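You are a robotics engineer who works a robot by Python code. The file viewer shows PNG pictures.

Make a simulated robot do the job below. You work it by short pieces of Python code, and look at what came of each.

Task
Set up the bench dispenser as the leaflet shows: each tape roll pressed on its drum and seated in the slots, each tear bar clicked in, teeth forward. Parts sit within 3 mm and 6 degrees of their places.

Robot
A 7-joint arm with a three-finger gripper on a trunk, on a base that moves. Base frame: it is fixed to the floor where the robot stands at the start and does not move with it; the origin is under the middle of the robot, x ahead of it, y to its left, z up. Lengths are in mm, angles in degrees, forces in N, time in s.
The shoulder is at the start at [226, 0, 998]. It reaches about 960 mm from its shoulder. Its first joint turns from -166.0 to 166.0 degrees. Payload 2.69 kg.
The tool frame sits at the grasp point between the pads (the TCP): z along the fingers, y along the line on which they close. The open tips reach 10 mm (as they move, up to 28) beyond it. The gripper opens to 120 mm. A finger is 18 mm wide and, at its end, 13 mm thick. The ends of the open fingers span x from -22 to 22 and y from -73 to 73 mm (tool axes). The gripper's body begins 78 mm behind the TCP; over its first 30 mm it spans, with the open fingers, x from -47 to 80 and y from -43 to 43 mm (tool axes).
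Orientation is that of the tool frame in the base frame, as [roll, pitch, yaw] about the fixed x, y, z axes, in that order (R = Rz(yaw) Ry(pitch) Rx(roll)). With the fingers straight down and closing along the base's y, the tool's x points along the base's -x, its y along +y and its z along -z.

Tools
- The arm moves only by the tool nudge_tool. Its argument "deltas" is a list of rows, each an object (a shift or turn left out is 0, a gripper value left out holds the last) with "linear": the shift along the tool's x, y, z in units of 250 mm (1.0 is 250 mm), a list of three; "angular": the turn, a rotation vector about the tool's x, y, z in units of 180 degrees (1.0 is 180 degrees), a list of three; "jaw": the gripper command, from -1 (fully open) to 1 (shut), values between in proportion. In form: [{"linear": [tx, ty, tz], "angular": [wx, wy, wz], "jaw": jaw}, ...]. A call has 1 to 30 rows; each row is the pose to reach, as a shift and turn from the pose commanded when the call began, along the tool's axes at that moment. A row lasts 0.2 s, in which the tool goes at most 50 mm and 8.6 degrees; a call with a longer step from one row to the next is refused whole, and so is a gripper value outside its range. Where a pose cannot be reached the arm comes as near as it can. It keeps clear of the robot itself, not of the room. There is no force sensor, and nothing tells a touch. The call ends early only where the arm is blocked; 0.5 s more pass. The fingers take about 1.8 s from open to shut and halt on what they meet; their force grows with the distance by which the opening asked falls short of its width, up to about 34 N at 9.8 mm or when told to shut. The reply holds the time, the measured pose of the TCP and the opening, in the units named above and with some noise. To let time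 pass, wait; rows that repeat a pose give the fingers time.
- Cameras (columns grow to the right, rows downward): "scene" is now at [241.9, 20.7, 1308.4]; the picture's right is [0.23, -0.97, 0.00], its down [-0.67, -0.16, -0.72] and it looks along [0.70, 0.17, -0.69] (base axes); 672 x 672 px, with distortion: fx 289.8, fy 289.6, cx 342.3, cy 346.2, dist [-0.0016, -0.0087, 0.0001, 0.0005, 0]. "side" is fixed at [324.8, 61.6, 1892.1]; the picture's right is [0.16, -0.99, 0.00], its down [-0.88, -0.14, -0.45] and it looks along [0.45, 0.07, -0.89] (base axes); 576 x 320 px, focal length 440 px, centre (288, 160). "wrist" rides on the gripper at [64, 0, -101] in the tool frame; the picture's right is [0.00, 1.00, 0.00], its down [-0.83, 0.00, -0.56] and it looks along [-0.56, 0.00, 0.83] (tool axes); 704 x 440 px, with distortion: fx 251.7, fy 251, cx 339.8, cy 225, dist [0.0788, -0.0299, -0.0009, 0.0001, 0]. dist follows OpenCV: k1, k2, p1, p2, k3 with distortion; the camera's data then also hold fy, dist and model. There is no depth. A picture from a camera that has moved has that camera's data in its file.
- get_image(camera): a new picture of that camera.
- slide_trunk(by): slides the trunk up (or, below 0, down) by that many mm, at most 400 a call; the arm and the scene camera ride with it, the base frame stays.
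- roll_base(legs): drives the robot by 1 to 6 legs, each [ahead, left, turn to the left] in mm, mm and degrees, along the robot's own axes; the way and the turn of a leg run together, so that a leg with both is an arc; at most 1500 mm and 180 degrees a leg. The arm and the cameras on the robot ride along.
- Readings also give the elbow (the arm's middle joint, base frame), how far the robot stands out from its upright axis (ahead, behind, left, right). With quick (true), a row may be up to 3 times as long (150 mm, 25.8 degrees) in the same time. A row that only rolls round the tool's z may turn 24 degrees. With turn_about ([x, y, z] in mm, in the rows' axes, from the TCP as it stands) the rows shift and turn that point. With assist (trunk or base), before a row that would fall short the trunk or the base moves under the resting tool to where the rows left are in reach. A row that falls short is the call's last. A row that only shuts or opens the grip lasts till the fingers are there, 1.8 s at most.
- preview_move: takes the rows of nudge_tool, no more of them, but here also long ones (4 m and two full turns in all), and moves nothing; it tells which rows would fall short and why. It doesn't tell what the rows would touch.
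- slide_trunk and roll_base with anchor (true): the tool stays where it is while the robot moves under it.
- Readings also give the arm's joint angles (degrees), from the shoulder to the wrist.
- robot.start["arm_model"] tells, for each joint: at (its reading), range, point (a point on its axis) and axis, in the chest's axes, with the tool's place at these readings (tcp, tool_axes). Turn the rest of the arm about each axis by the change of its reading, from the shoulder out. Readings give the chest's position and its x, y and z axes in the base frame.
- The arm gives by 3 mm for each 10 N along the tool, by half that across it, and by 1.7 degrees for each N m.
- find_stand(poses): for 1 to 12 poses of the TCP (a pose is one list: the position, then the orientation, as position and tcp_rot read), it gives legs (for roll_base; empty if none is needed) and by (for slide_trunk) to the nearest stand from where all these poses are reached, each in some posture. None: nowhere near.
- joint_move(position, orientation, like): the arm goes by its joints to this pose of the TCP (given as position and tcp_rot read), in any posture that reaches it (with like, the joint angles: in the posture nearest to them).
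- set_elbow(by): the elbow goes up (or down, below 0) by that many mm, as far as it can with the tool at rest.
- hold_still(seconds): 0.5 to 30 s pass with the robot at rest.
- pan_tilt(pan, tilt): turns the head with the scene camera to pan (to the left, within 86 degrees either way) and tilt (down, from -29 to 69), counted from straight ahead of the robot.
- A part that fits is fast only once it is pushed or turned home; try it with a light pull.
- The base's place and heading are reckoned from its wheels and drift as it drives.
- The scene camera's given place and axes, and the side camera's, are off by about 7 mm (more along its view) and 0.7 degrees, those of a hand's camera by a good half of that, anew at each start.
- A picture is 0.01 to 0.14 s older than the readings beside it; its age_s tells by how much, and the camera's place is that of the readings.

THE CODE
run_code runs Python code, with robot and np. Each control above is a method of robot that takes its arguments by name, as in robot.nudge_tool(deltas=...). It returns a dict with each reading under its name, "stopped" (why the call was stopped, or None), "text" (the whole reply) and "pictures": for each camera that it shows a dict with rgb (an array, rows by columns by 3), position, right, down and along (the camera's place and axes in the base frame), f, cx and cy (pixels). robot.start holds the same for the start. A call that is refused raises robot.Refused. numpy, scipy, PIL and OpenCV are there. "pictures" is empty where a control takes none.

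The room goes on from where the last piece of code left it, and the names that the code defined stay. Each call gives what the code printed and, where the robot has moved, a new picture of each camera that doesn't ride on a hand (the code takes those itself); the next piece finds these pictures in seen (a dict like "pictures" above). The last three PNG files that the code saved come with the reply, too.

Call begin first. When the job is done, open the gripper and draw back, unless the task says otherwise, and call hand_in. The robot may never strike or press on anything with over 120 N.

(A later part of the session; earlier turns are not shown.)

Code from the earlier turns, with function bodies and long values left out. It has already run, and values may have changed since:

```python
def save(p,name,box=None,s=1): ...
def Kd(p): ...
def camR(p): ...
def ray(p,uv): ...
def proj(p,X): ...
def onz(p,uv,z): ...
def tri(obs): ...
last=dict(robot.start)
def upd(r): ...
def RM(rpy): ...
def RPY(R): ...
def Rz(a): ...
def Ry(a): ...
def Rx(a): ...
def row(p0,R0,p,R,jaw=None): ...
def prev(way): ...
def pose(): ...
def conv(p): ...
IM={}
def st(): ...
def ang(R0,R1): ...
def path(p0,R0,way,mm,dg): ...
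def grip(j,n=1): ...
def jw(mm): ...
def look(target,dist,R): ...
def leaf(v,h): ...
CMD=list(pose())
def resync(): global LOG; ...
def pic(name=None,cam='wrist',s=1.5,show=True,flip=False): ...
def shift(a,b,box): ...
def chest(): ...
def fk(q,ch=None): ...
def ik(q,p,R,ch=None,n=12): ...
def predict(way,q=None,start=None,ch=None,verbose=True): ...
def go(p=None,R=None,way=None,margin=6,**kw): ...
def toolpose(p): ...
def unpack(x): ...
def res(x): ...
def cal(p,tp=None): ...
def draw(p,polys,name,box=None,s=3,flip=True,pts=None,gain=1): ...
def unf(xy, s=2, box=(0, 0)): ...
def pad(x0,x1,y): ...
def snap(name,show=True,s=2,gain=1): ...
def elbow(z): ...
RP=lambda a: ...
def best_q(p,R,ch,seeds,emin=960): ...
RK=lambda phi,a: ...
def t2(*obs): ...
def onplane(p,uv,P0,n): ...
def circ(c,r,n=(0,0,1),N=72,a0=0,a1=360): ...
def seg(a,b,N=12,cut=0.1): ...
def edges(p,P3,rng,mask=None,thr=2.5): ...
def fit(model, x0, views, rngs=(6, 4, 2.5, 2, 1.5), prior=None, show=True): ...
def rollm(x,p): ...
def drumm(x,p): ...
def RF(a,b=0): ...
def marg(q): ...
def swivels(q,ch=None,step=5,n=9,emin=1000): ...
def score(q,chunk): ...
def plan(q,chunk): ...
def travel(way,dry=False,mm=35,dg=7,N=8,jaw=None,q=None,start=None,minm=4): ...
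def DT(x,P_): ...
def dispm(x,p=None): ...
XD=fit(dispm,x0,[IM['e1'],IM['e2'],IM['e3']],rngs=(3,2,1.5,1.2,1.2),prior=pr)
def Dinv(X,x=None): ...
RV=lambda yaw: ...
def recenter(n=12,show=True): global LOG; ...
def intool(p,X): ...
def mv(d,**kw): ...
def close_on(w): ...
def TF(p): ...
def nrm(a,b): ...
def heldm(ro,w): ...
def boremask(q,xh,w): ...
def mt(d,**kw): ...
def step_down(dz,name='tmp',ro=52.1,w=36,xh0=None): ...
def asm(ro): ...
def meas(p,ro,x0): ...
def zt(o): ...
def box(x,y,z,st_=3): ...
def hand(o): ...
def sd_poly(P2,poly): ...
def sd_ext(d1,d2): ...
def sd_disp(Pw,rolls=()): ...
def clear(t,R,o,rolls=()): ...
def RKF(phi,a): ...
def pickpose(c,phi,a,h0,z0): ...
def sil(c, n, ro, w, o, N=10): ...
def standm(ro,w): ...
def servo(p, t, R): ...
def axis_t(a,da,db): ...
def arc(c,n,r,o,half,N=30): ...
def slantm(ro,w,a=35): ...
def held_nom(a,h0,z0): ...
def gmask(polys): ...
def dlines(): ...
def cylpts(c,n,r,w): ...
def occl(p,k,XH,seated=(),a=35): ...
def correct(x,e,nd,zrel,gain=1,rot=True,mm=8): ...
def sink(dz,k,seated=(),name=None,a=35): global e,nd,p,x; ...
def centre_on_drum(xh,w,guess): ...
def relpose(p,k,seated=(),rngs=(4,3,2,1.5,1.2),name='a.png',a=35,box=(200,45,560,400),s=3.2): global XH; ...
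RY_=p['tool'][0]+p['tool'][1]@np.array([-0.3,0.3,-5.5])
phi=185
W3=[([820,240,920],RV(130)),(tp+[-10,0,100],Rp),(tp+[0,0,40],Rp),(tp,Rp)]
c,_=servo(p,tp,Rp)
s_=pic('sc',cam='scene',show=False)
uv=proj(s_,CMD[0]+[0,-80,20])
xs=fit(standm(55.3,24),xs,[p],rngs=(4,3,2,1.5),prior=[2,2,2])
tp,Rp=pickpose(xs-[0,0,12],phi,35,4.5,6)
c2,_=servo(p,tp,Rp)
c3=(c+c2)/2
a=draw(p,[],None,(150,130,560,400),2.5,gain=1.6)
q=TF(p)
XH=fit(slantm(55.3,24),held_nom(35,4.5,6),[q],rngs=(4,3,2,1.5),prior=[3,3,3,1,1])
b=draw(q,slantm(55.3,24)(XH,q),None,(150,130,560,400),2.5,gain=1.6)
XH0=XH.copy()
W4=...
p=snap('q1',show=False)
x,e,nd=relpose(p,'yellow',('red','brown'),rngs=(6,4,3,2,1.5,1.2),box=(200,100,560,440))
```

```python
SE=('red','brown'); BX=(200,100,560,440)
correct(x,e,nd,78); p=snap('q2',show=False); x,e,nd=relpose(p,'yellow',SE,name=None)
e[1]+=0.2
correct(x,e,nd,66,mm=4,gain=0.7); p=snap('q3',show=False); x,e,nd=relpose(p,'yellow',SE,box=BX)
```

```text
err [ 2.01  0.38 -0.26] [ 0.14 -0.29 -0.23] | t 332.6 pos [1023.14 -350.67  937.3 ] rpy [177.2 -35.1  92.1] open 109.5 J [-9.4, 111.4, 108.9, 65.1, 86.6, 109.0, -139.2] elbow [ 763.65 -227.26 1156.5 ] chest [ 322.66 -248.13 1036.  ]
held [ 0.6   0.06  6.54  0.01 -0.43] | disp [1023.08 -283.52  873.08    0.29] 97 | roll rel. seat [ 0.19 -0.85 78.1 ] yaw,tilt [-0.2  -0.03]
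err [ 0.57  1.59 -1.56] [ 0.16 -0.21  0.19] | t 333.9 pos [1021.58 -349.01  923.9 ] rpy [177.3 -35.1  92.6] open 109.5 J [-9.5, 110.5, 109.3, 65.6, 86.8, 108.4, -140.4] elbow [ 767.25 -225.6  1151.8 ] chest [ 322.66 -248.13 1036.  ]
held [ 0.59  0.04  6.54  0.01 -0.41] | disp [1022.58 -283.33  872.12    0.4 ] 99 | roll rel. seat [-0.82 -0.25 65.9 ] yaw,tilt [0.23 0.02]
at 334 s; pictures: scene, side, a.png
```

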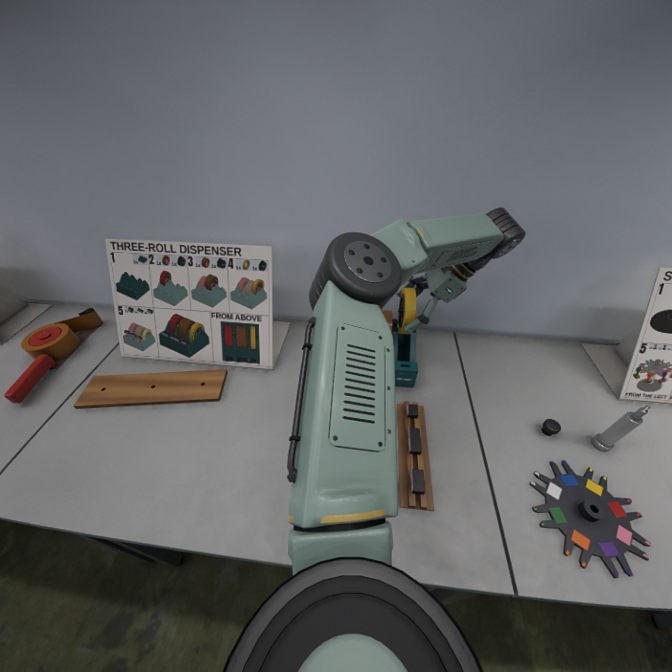

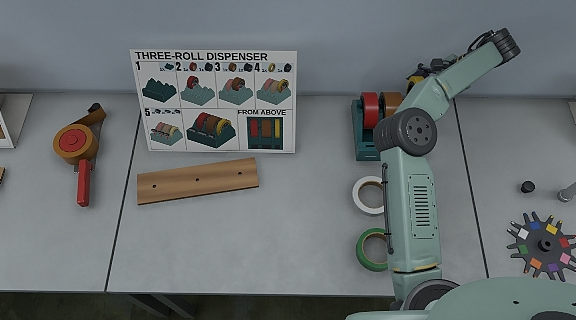

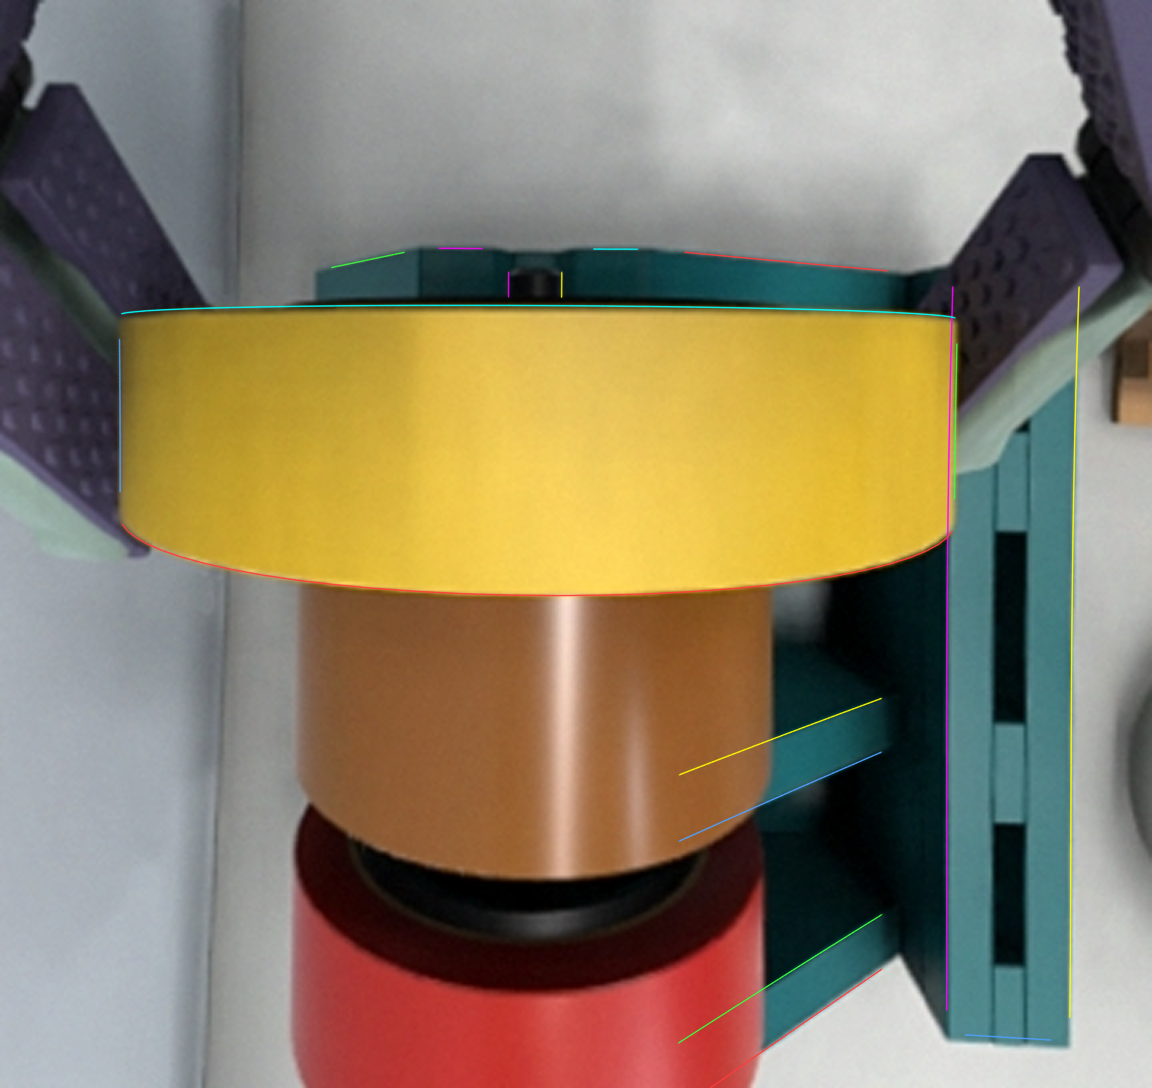

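```python
for zr in (59,52,40,27):
    e2=e.copy(); e2[1]+=0.25 if zr>55 else 0
    z0=p['tool'][0][2]-CMD[0][2]
    correct(x,e2,nd,zr,gain=0.6,rot=False,mm=3); p=snap('q4',show=False); x,e,nd=relpose(p,'yellow',SE,box=BX)
    if abs(e[2]-zr)>2.2 or abs(e[1])>1.2: print('deviation'); break
```

```text
err [ 0.76  0.77 -1.17] [ 0.16 -0.21  0.19] | t 335.0 pos [1022.26 -349.82  917.4 ] rpy [177.3 -35.1  92.6] open 109.5 J [-9.4, 109.9, 109.6, 65.5, 87.1, 107.9, -140.5] elbow [ 766.34 -226.27 1150.4 ] chest [ 322.76 -248.15 1036.  ]
held [ 0.61  0.04  6.52  0.01 -0.42] | disp [1021.92 -283.11  873.08    0.42] 104 | roll rel. seat [ 0.67 -0.02 58.82] yaw,tilt [ 0.23 -0.05]
err [2.04 1.23 0.05] [ 0.16 -0.21  0.19] | t 336.1 pos [1023.15 -349.36  911.8 ] rpy [177.3 -35.1  92.6] open 109.5 J [-9.5, 109.5, 109.8, 65.9, 87.2, 107.5, -141.1] elbow [ 767.5  -225.34 1144.1 ] chest [ 322.76 -248.15 1036.  ]
held [ 0.63  0.04  6.51  0.01 -0.4 ] | disp [1023.71 -283.24  872.79    0.34] 102 | roll rel. seat [-0.15 -0.14 52.52] yaw,tilt [0.27 0.03]
err [ 2.38  1.27 -1.03] [ 0.16 -0.21  0.19] | t 337.7 pos [1023.57 -349.22  898.2 ] rpy [177.3 -35.1  92.6] open 109.5 J [-9.6, 108.5, 110.3, 66.4, 87.6, 106.6, -141.7] elbow [ 770.49 -226.92 1136.8 ] chest [ 322.76 -248.15 1036.  ]
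held [ 0.64  0.03  6.5   0.01 -0.38] | disp [1022.71 -283.73  873.17    0.45] 102 | roll rel. seat [-0.11  0.47 39.42] yaw,tilt [ 0.18 -0.01]
err [ 1.23  0.51 -0.71] [ 0.15 -0.12  0.25] | t 339.2 pos [1022.49 -350.27  886.1 ] rpy [177.4 -35.1  92.6] open 109.5 J [-9.5, 107.6, 110.8, 66.5, 88.1, 105.8, -142.3] elbow [ 773.18 -224.01 1133.6 ] chest [ 322.76 -248.15 1036.  ]
held [ 0.66  0.03  6.48  0.01 -0.37] | disp [1022.77 -284.26  874.16    0.52] 94 | roll rel. seat [-0.02  0.33 25.9 ] yaw,tilt [ 0.22 -0.03]
at 339 s; pictures: scene, side, a.png
```

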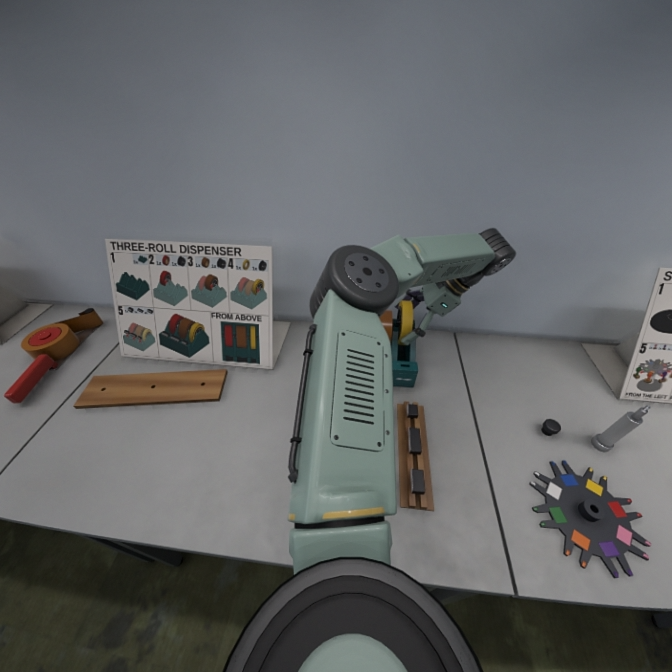

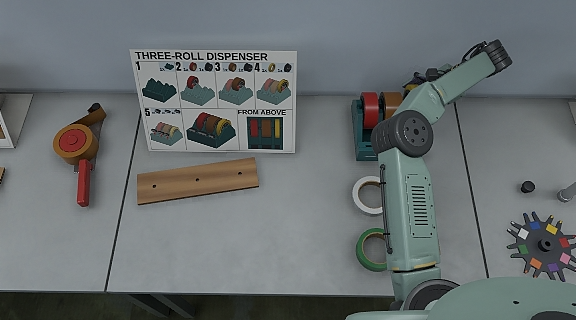

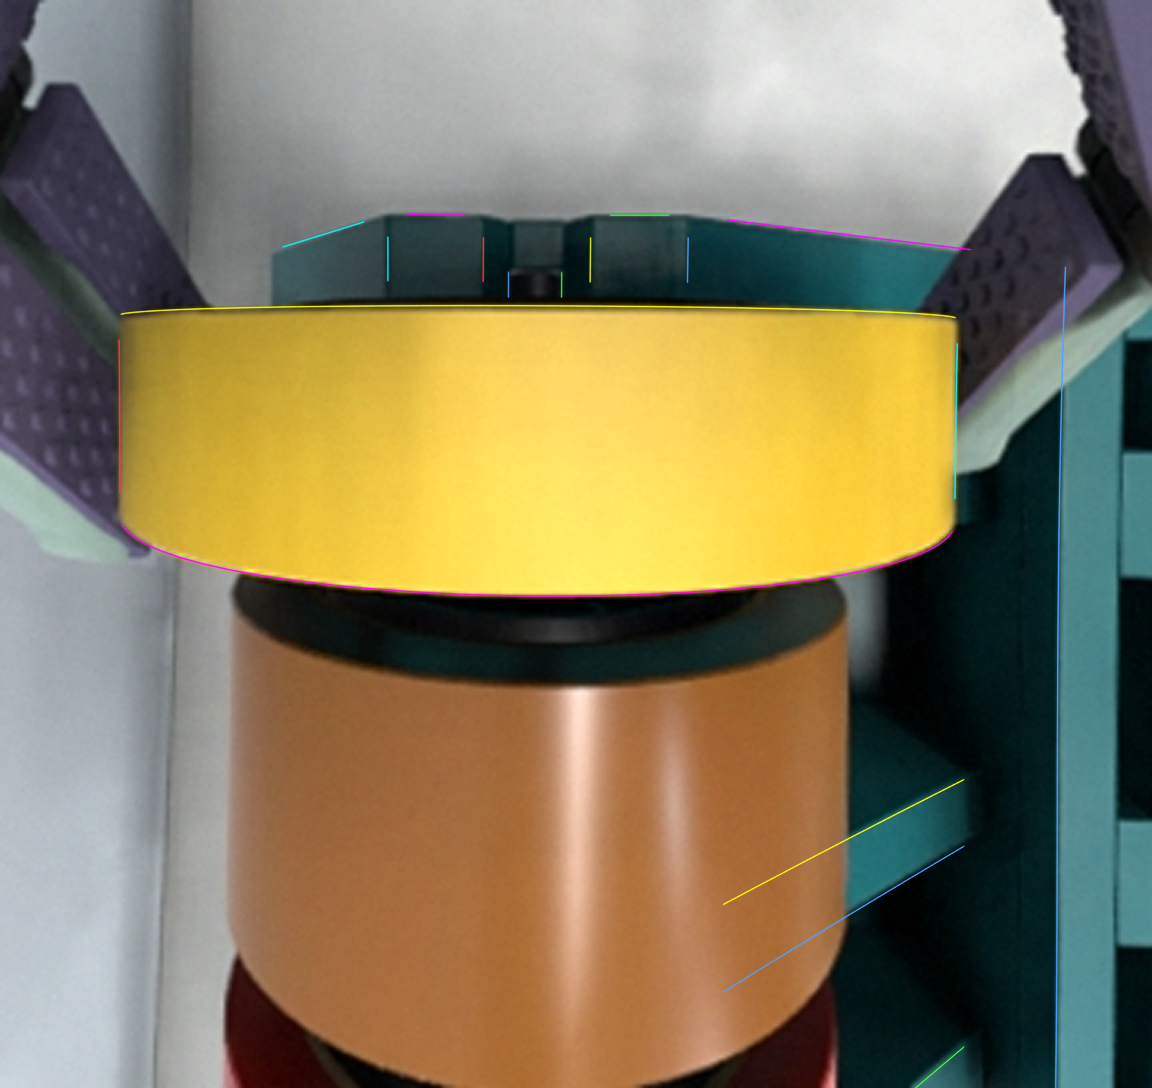

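```python
for dz in (8,6,5,4,3,2,1.5,1.5,1.5):
    z0=e[2]; sink(dz,'yellow',SE,name='a.png')
    if (p['tool'][0]-CMD[0])[2]>1.8: print('lag');break
```

```text
cmd z 878.8 tool-cmd [ 1.89  1.48 -0.92] held [ 0.71  0.04  6.49 -0.   -0.27] | disp [1023.47 -283.57  874.      0.45] 94 | roll rel. seat [-0.65  0.09 17.98] yaw,tilt [ 0.32 -0.08]
cmd z 872.8 tool-cmd [ 2.36  0.77 -0.18] held [ 0.64  0.02  6.48  0.   -0.38] | disp [1023.59 -284.15  874.36    0.39] 94 | roll rel. seat [-0.24 -0.11 12.34] yaw,tilt [0.24 0.  ]
cmd z 867.8 tool-cmd [ 1.89  1.19 -0.53] held [ 0.63  0.03  6.48  0.01 -0.35] | disp [1022.4  -282.94  874.      0.54] 92 | roll rel. seat [ 0.29 -0.91  7.34] yaw,tilt [0.22 0.01]
cmd z 863.8 tool-cmd [2.79 0.08 0.02] held [ 0.64  0.03  6.48  0.   -0.3 ] | disp [1023.52 -284.2   874.54    0.59] 93 | roll rel. seat [ 0.02 -0.75  3.35] yaw,tilt [0.14 0.01]
cmd z 860.8 tool-cmd [ 1.57  0.76 -0.03] held [ 0.65  0.07  6.49  0.   -0.23] | disp [1022.92 -283.34  874.84    0.46] 91 | roll rel. seat [-0.4  -0.91  0.01] yaw,tilt [ 0.35 -0.03]
cmd z 858.8 tool-cmd [ 2.54  1.15 -0.23] held [ 0.64  0.05  6.48  0.   -0.24] | disp [1023.55 -283.77  874.55    0.65] 97 | roll rel. seat [-0.28 -0.1  -1.89] yaw,tilt [ 0.19 -0.05]
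cmd z 857.3 tool-cmd [2.36 1.18 1.08] held [ 0.64  0.06  6.48  0.   -0.24] | disp [1023.46 -283.73  874.49    0.58] 98 | roll rel. seat [-0.28 -0.11 -2.04] yaw,tilt [ 0.24 -0.04]
cmd z 855.8 tool-cmd [2.37 1.08 2.58] held [ 0.65  0.06  6.47  0.   -0.23] | disp [1023.6  -283.79  874.54    0.46] 95 | roll rel. seat [-0.29 -0.16 -2.07] yaw,tilt [0.35 0.01]
lag
at 346 s; pictures: scene, side, a.png
```

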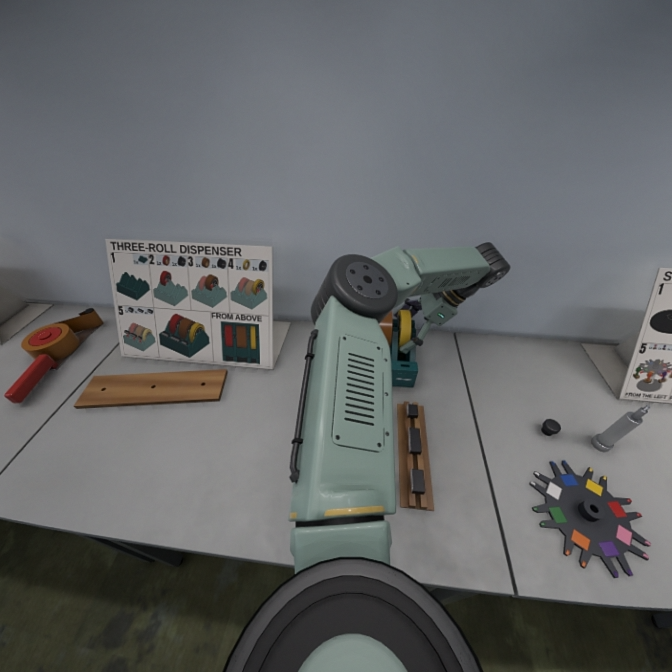

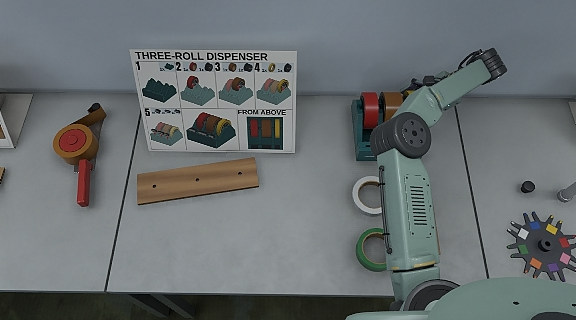

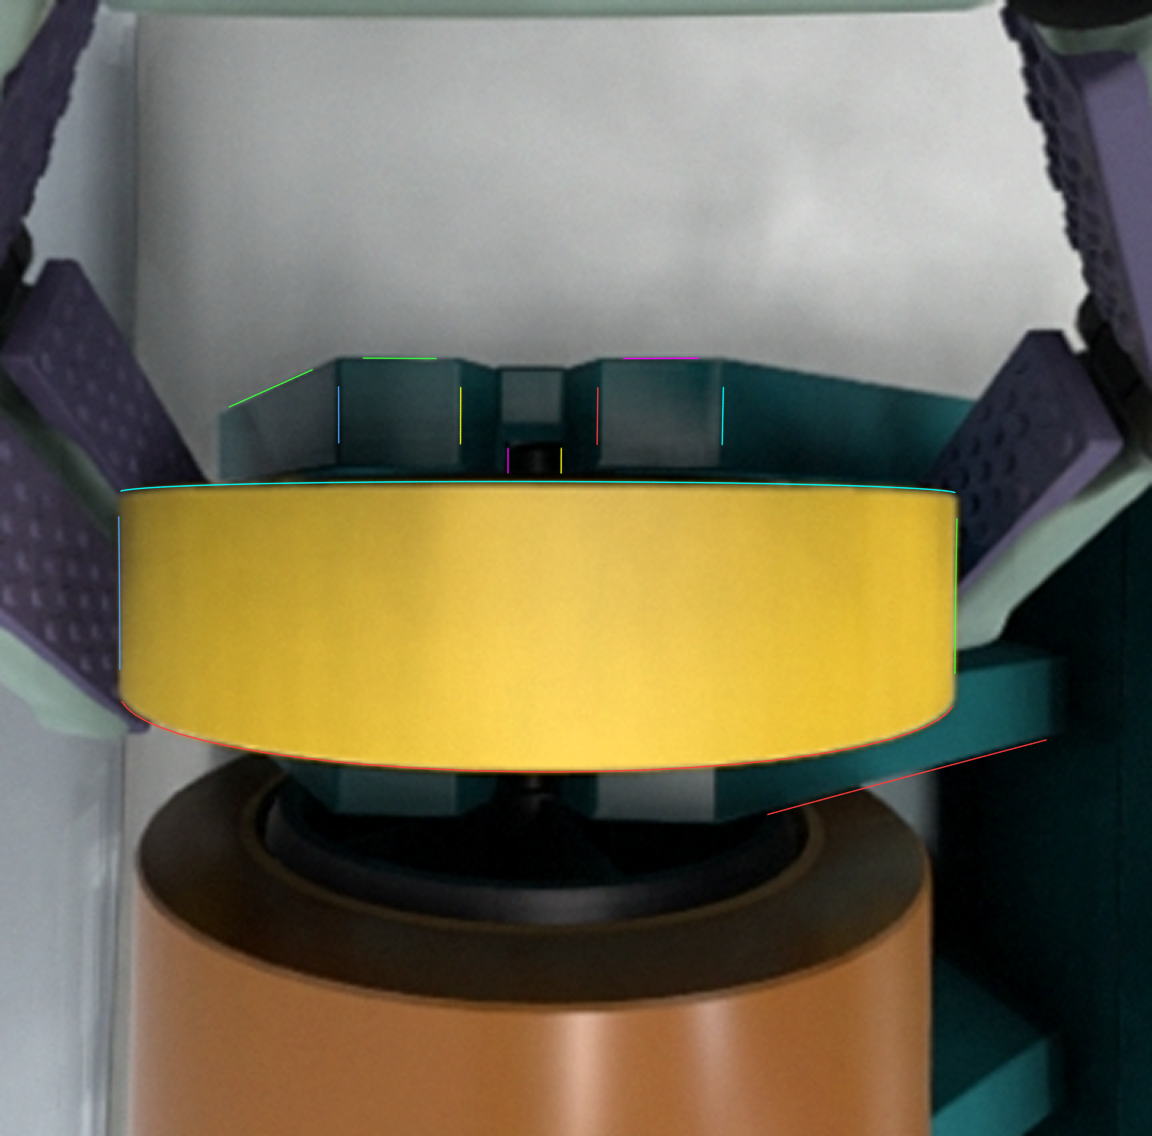

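```python
sink(-3,'yellow',SE)
grip(jw(115)); grip(-1)
go(CMD[0]+[0,0,30],mm=8,margin=3); go(CMD[0]+[-5,0,50],mm=20,hold=2,margin=3)
p=snap('q7',gain=1.6)
W=[([985,-349,965],RF(25,0)),([900,-350,965],RV(270)),([790,-365,880],RV(270))]
travel(W,minm=3); recenter(3); p=snap('b1',gain=1.6)
```

```text
cmd z 858.8 tool-cmd [ 2.39  1.12 -0.13] held [ 0.65  0.07  6.5  -0.   -0.22] | disp [1023.49 -283.79  874.53    0.57] 96 | roll rel. seat [-0.28 -0.1  -1.8 ] yaw,tilt [ 0.27 -0.  ]
opening 115.3
opening 119.7
err [1.44 1.19 0.79] [-0.04 -0.22  0.29] | t 349.7 pos [1022.7  -349.59  889.6 ] rpy [177.3 -34.9  92.7] open 119.7 J [-9.6, 107.9, 110.6, 66.8, 87.9, 106.0, -142.3] elbow [ 772.01 -223.72 1132.2 ] chest [ 322.66 -248.13 1036.  ]
err [-0.45  1.16 -0.31] [ 0.06 -0.37  0.08] | t 351.0 pos [1015.81 -349.61  938.5 ] rpy [177.1 -35.   92.6] open 119.7 J [-10.0, 111.9, 108.6, 66.6, 85.9, 109.3, -140.5] elbow [ 762.57 -225.77 1160.3 ] chest [ 322.56 -248.11 1036.  ]
err [ 0.72 -0.09 -0.1 ] [ 0.1 -0.3  0.3] | t 354.5 pos [ 790.72 -365.09  879.9 ] rpy [179.7  -0.1  90.3] open 119.7 J [-47.6, 109.1, 86.6, 125.7, 72.8, 81.6, -167.8] elbow [ 681.07  -21.2  1159.3 ] chest [ 324.21 -248.58 1036.1 ]
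recenter [ 0.73  0.05 -0.4   0.04 -0.28  0.23] n 3 rms 0.4866104757323833
at 355 s; pictures: scene, side, q7.png, b1.png
```

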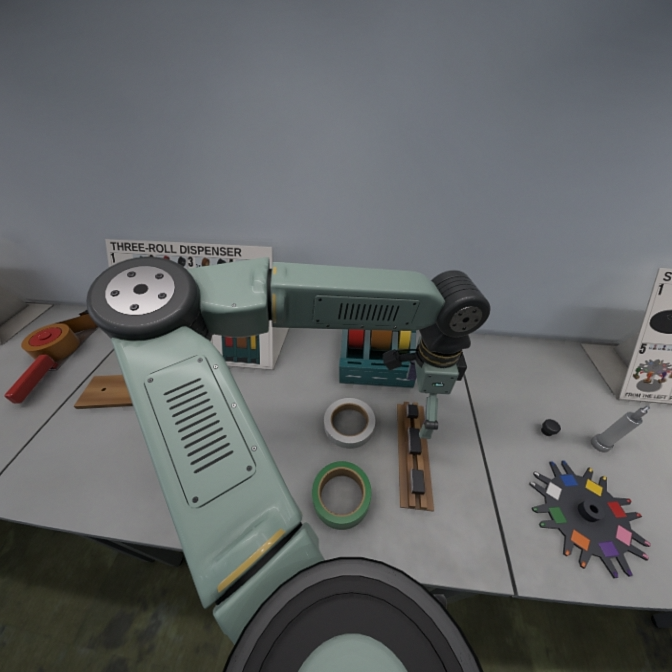

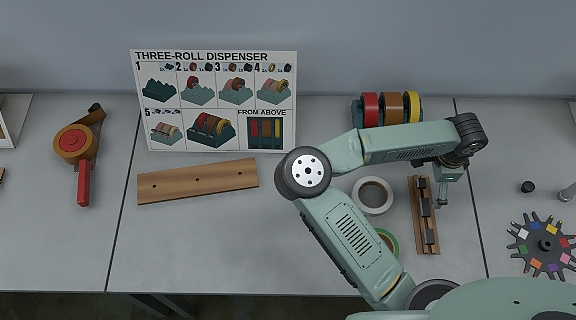

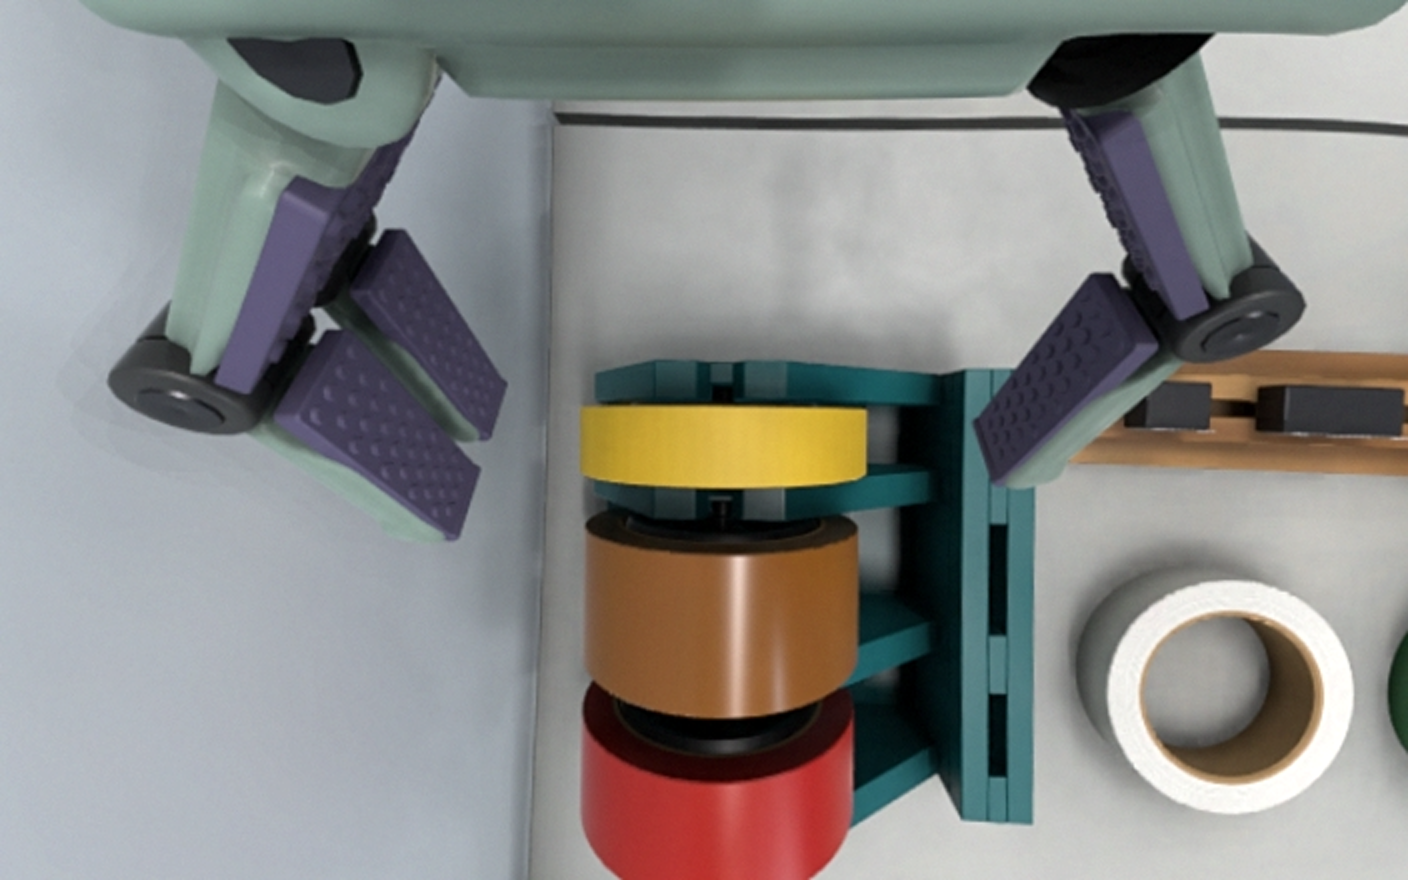

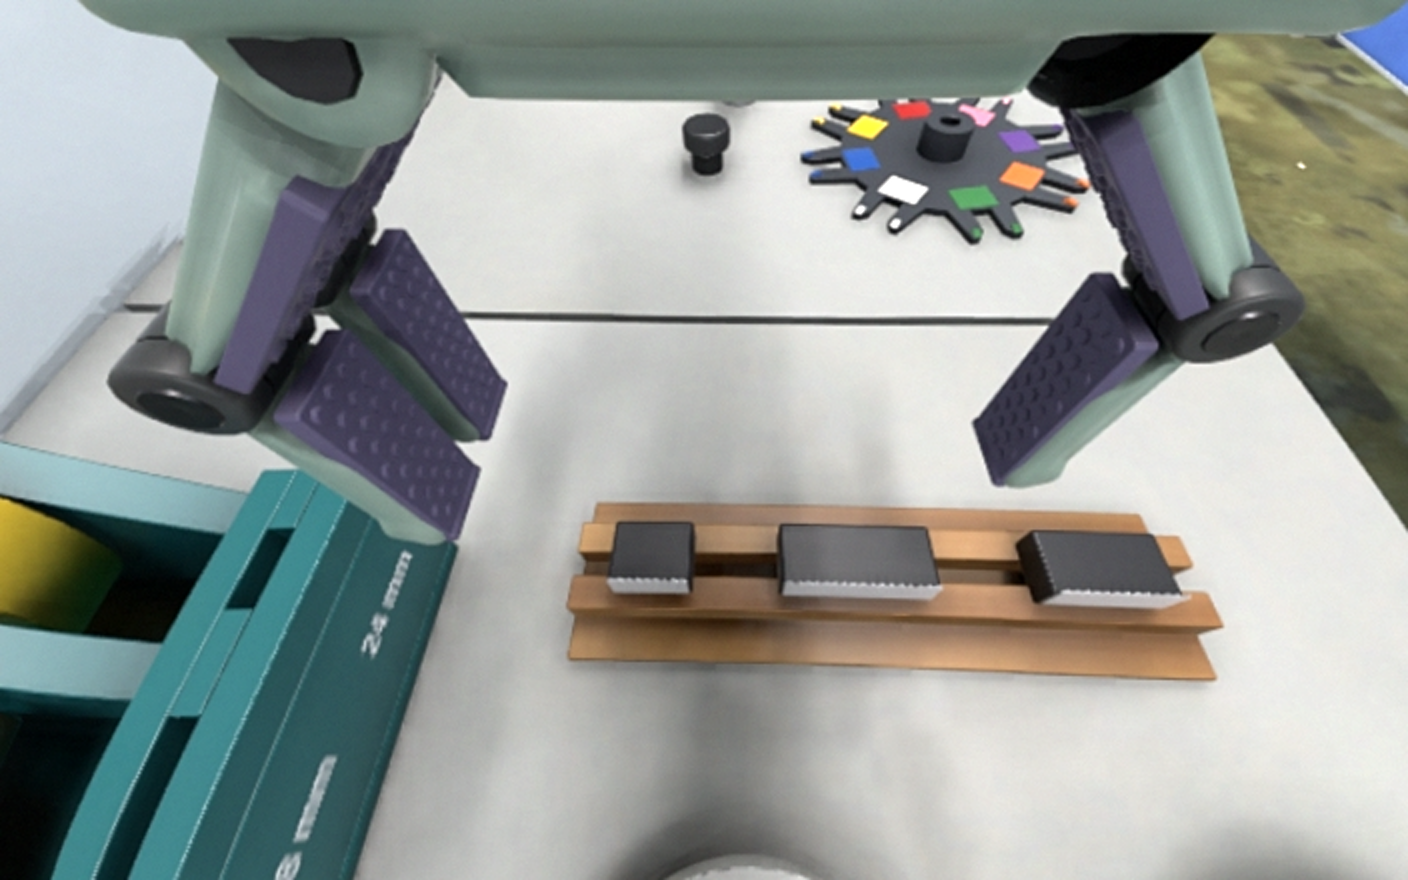

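```python
travel([([790,-365,885],RV(225)),([800,-365,870],RV(180))],minm=3); p=snap('b2',show=False)
travel([([780,-365,875],RV(135)),([775,-370,865],RV(90))]); p=snap('b3',show=False)
travel([([775,-365,870],RV(45)),([790,-365,855],RV(0))]); p=snap('b4',show=False)
draw(IM['b2'],[],'a.png',(250,60,500,440),3,gain=1.6)
draw(IM['b3'],[],'b.png',(130,200,600,400),3,gain=1.6)
draw(IM['b4'],[],'c.png',(250,60,500,440),3,gain=1.6);
```

```text
err [0.4  0.91 0.3 ] [0.2 0.2 0.1] | t 358.5 pos [ 800.4  -364.09  870.3 ] rpy [-179.8    0.2    0.1] open 119.7 J [-46.0, 99.3, 83.8, 123.9, 78.7, 90.1, -78.6] elbow [ 697.41  -19.64 1099.3 ] chest [ 324.21 -248.58 1036.4 ]
err [-0.77  0.53 -1.  ] [ 0.2  0.1 -0.1] | t 362.6 pos [ 774.23 -369.47  864.  ] rpy [179.9   0.2 -90.1] open 119.7 J [-45.3, 92.8, 80.4, 128.1, 81.8, 96.0, 6.4] elbow [ 700.52  -19.22 1057.8 ] chest [ 322.07 -248.64 1034.5 ]
err [ 0.4   1.07 -1.  ] [-0.   0.1  0. ] | t 366.7 pos [ 790.4  -363.93  854.  ] rpy [-180.    -0.1 -180. ] open 119.7 J [-45.6, 90.2, 81.6, 126.2, 84.8, 96.7, 98.9] elbow [ 700.09  -14.9  1045.1 ] chest [ 323.1 -248.5 1039.3]
at 367 s; pictures: scene, side, a.png, b.png, c.png
```

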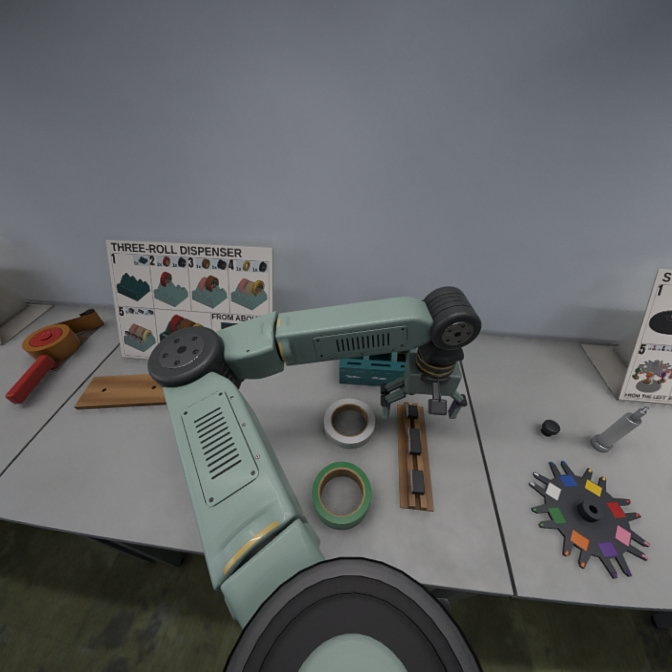

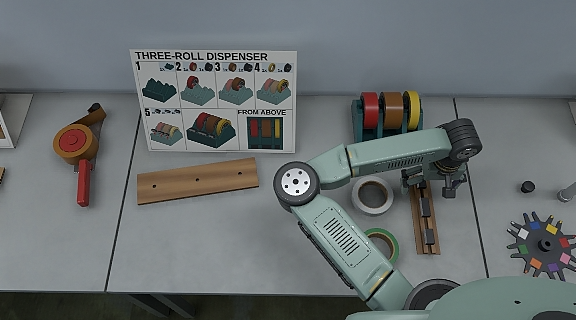

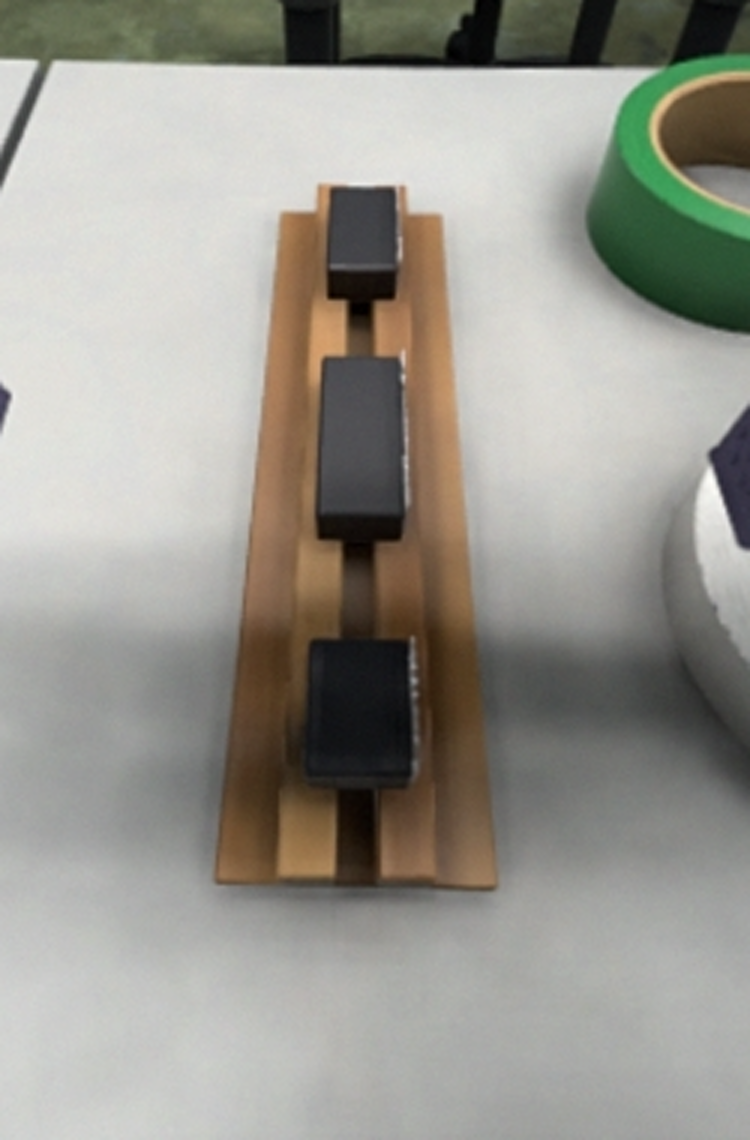

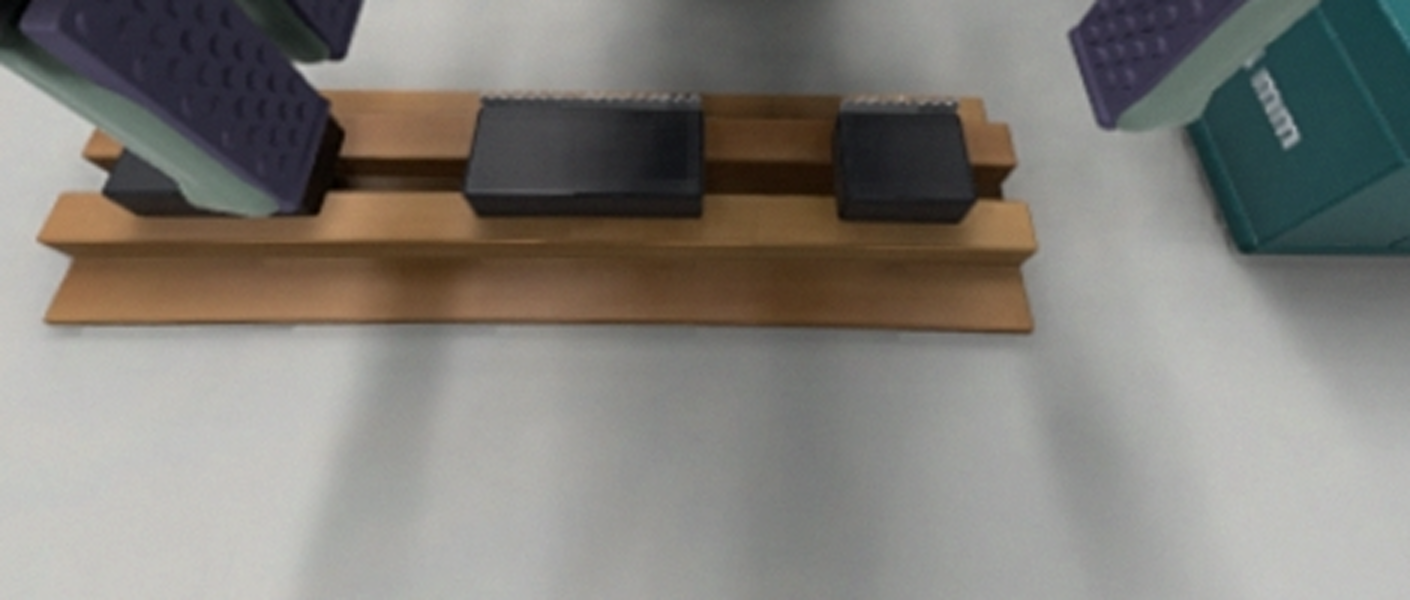

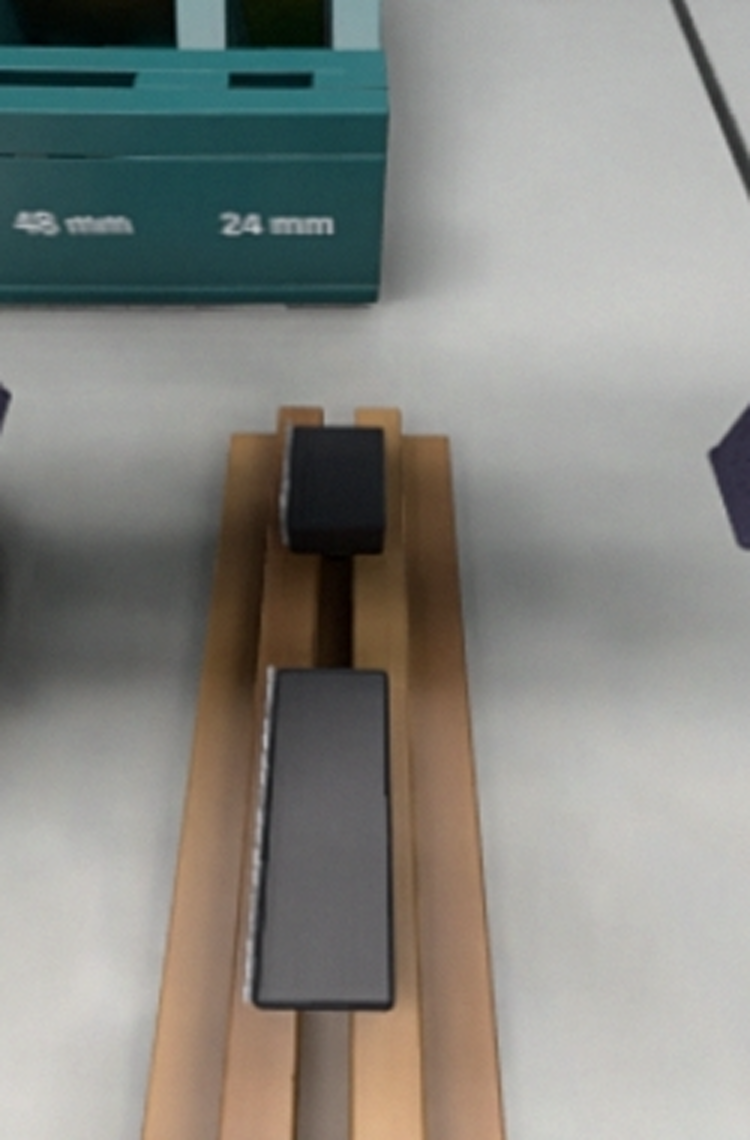

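```python
def t3(*obs):
    X,e=tri([(IM[n],unf(xy,s,b)) for n,xy,s,b in obs]); return X,np.round(np.abs(e).max(),1)
B2=(3,(250,60));B3=(3,(130,200));B1=(2,(0,0))
print('mid top far-right',t3(('b1',(779,524),*B1),('b2',(317,513),*B2),('b3',(703,194),*B3),('b4',(388,670),*B2)))
print('mid top near-right',t3(('b1',(927,527),*B1),('b2',(322,357),*B2),('b3',(465,193),*B3),('b4',(394,1008),*B2)))
print('small top far-right',t3(('b1',(617,522),*B1),('b2',(305,776),*B2),('b3',(975,198),*B3),('b4',(385,427),*B2)))
print('rail far-right',t3(('b1',(584,523),*B1),('b2',(277,879),*B2),('b3',(1037,250),*B3),('b4',(402,408),*B2)))
print('mid bottom far-right',t3(('b2',(319,540),*B2),('b3',(701,217),*B3)))
print('near top near-right',t3(('b1',(1153,534),*B1),('b2',(329,187),*B2)))
print('near top far-right',t3(('b1',(1032,531),*B1),('b2',(328,266),*B2)))
```

```text
mid top far-right (array([ 774.19, -371.23,  810.55]), np.float64(1.7))
mid top near-right (array([ 723.62, -370.48,  810.11]), np.float64(1.1))
small top far-right (array([ 831.9 , -372.3 ,  809.64]), np.float64(2.0))
rail far-right (array([ 848.  , -378.07,  795.54]), np.float64(1.7))
mid bottom far-right (array([ 773.47, -370.99,  796.49]), np.float64(0.6))
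near top near-right (array([ 649.42, -369.54,  809.45]), np.float64(0.2))
near top far-right (array([ 689.87, -369.34,  811.82]), np.float64(0.5))
at 367 s; pictures: none, as the robot has not moved
```

```python
def barm(x,p=None):
    c=np.array(x[:3]);Rr=Rz(x[3]);L,D=x[4]/2,x[5]/2
    Ls=[seg([-L,-D,0],[L,-D,0],14),seg([L,-D,0],[L,D,0],8,0.15),seg([-L,-D,0],[-L,D,0],8,0.15)]
    return [l@Rr.T+c for l in Ls]
def barbox(x):
    c=np.array(x[:3]);Rr=Rz(x[3]);L,D=x[4]/2,x[5]/2
    top=np.array([[-L,-D,0],[L,-D,0],[L,D,0],[-L,D,0],[-L,-D,0]])
    return [top@Rr.T+c,(top-[0,0,14])@Rr.T+c]
XB={}
for k,g in [('yellow',[818,-361,810,-1,28,22]),('brown',[748.8,-360,810,-1,52,22]),('red',[669.6,-358.6,810,-1,40,22])]:
    XB[k]=fit(barm,g,[IM[n] for n in('b1','b2','b3','b4')],rngs=(3,2,1.5,1.2),prior=[2,2,1,1,2,0.3])
ims=[draw(IM[n],sum([barbox(XB[k])[:1] for k in XB],[]),None,b,s,gain=1.8) for n,b,s in[('b2',(320,100,430,340),4.5),('b4',(310,180,420,420),4.5)]]
save(np.hstack(ims),'a.png')
draw(IM['b1'],sum([barbox(XB[k]) for k in XB],[]),'b.png',(290,245,610,320),4.5,gain=1.8);
```

```text
fit [ 818.04 -360.81  809.75   -0.82   26.84   22.  ] n 101 med 0.23
fit [ 748.56 -359.78  810.27   -0.97   51.14   22.  ] n 108 med 0.3
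fit [ 669.92 -358.96  810.18   -1.44   39.11   22.  ] n 67 med 0.16
at 367 s; pictures: a.png, b.png
```

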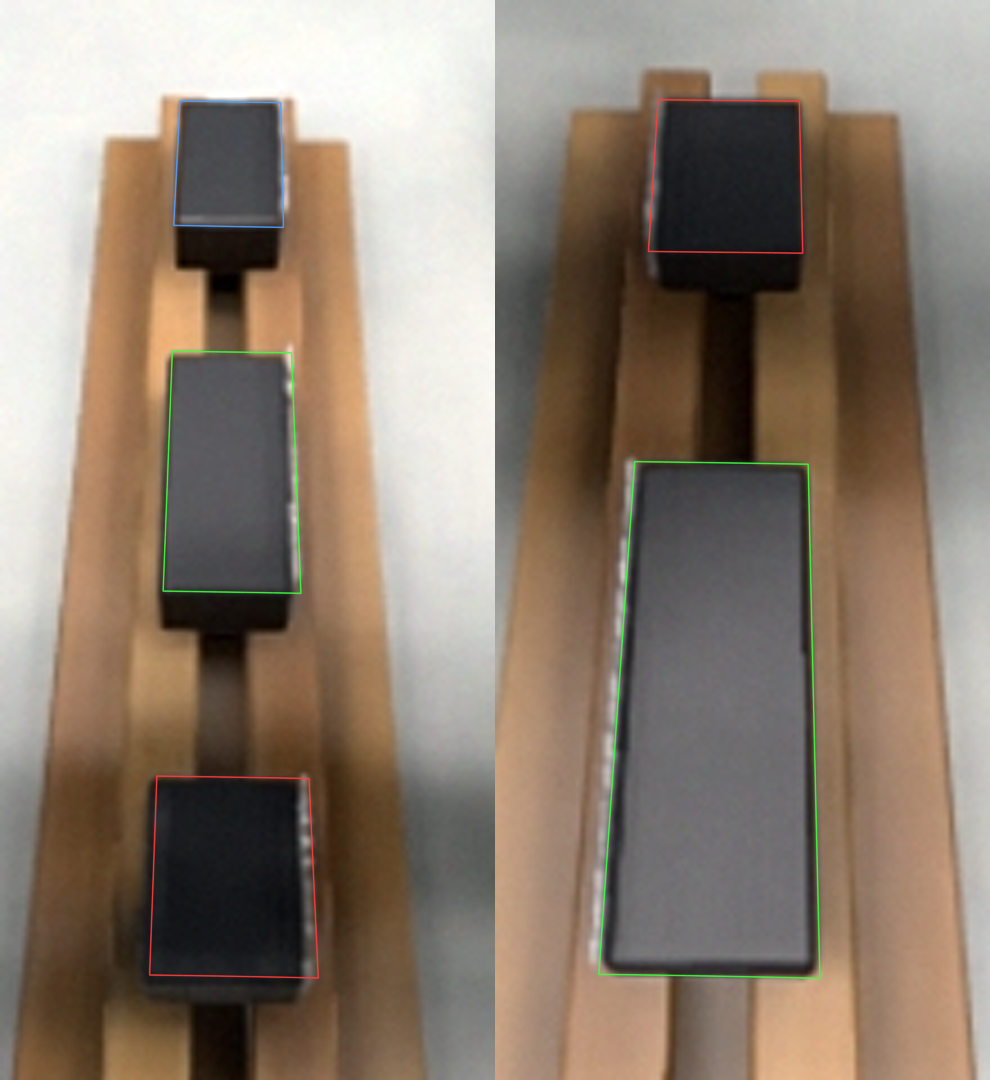

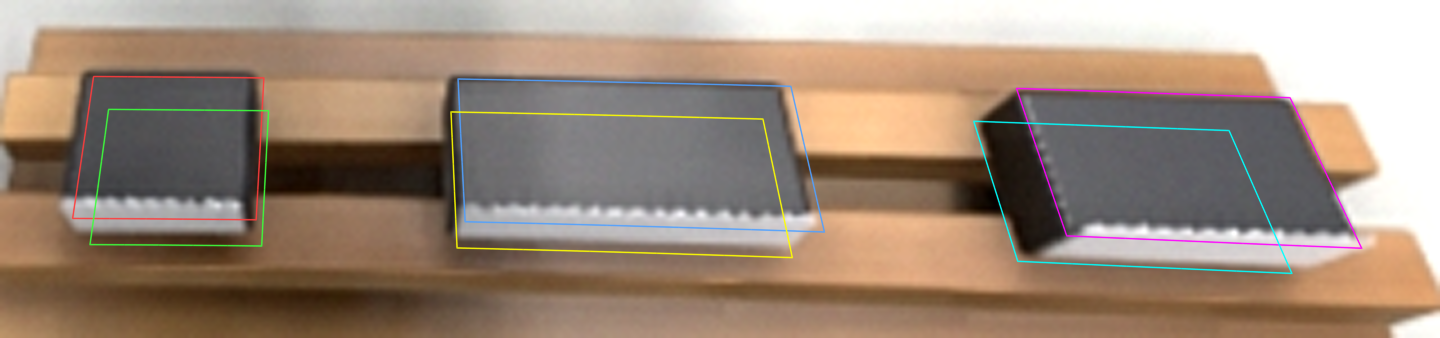

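```python
recenter(4)
grip(jw(42))
go([818,-360.3,850],RV(-1),hold=2); p=snap('s1',show=False)
q=TF(p)
def pads(o,z): 
    h=o/2; return [[[x0,y,z-20],[x0,y,z],[x1,y,z],[x1,y,z-20]] for x0,x1,y in[(-9,9,-h),(4,22,h),(-22,-4,h)]]
t,R=p['tool']
draw(p,[np.array(l)@R.T+t for l in pads(last['opening'],27)]+barbox(XB['yellow']),'a.png',(260,130,480,360),5,gain=1.8);
```

```text
recenter [ 0.    0.64 -0.38  0.12  0.09  0.02] n 4 rms 0.6383170179413977
opening 41.6
err [-0.09  0.02 -0.4 ] [ 0.   0.2 -0. ] | t 369.0 pos [ 817.91 -360.28  849.6 ] rpy [-180.    -0.2  179. ] open 41.6 J [-44.9, 89.9, 82.6, 121.4, 86.0, 96.3, 104.1] elbow [ 706.78  -18.69 1040.6 ] chest [ 323.1 -248.5 1039.2]
at 369 s; pictures: scene, side, a.png
```

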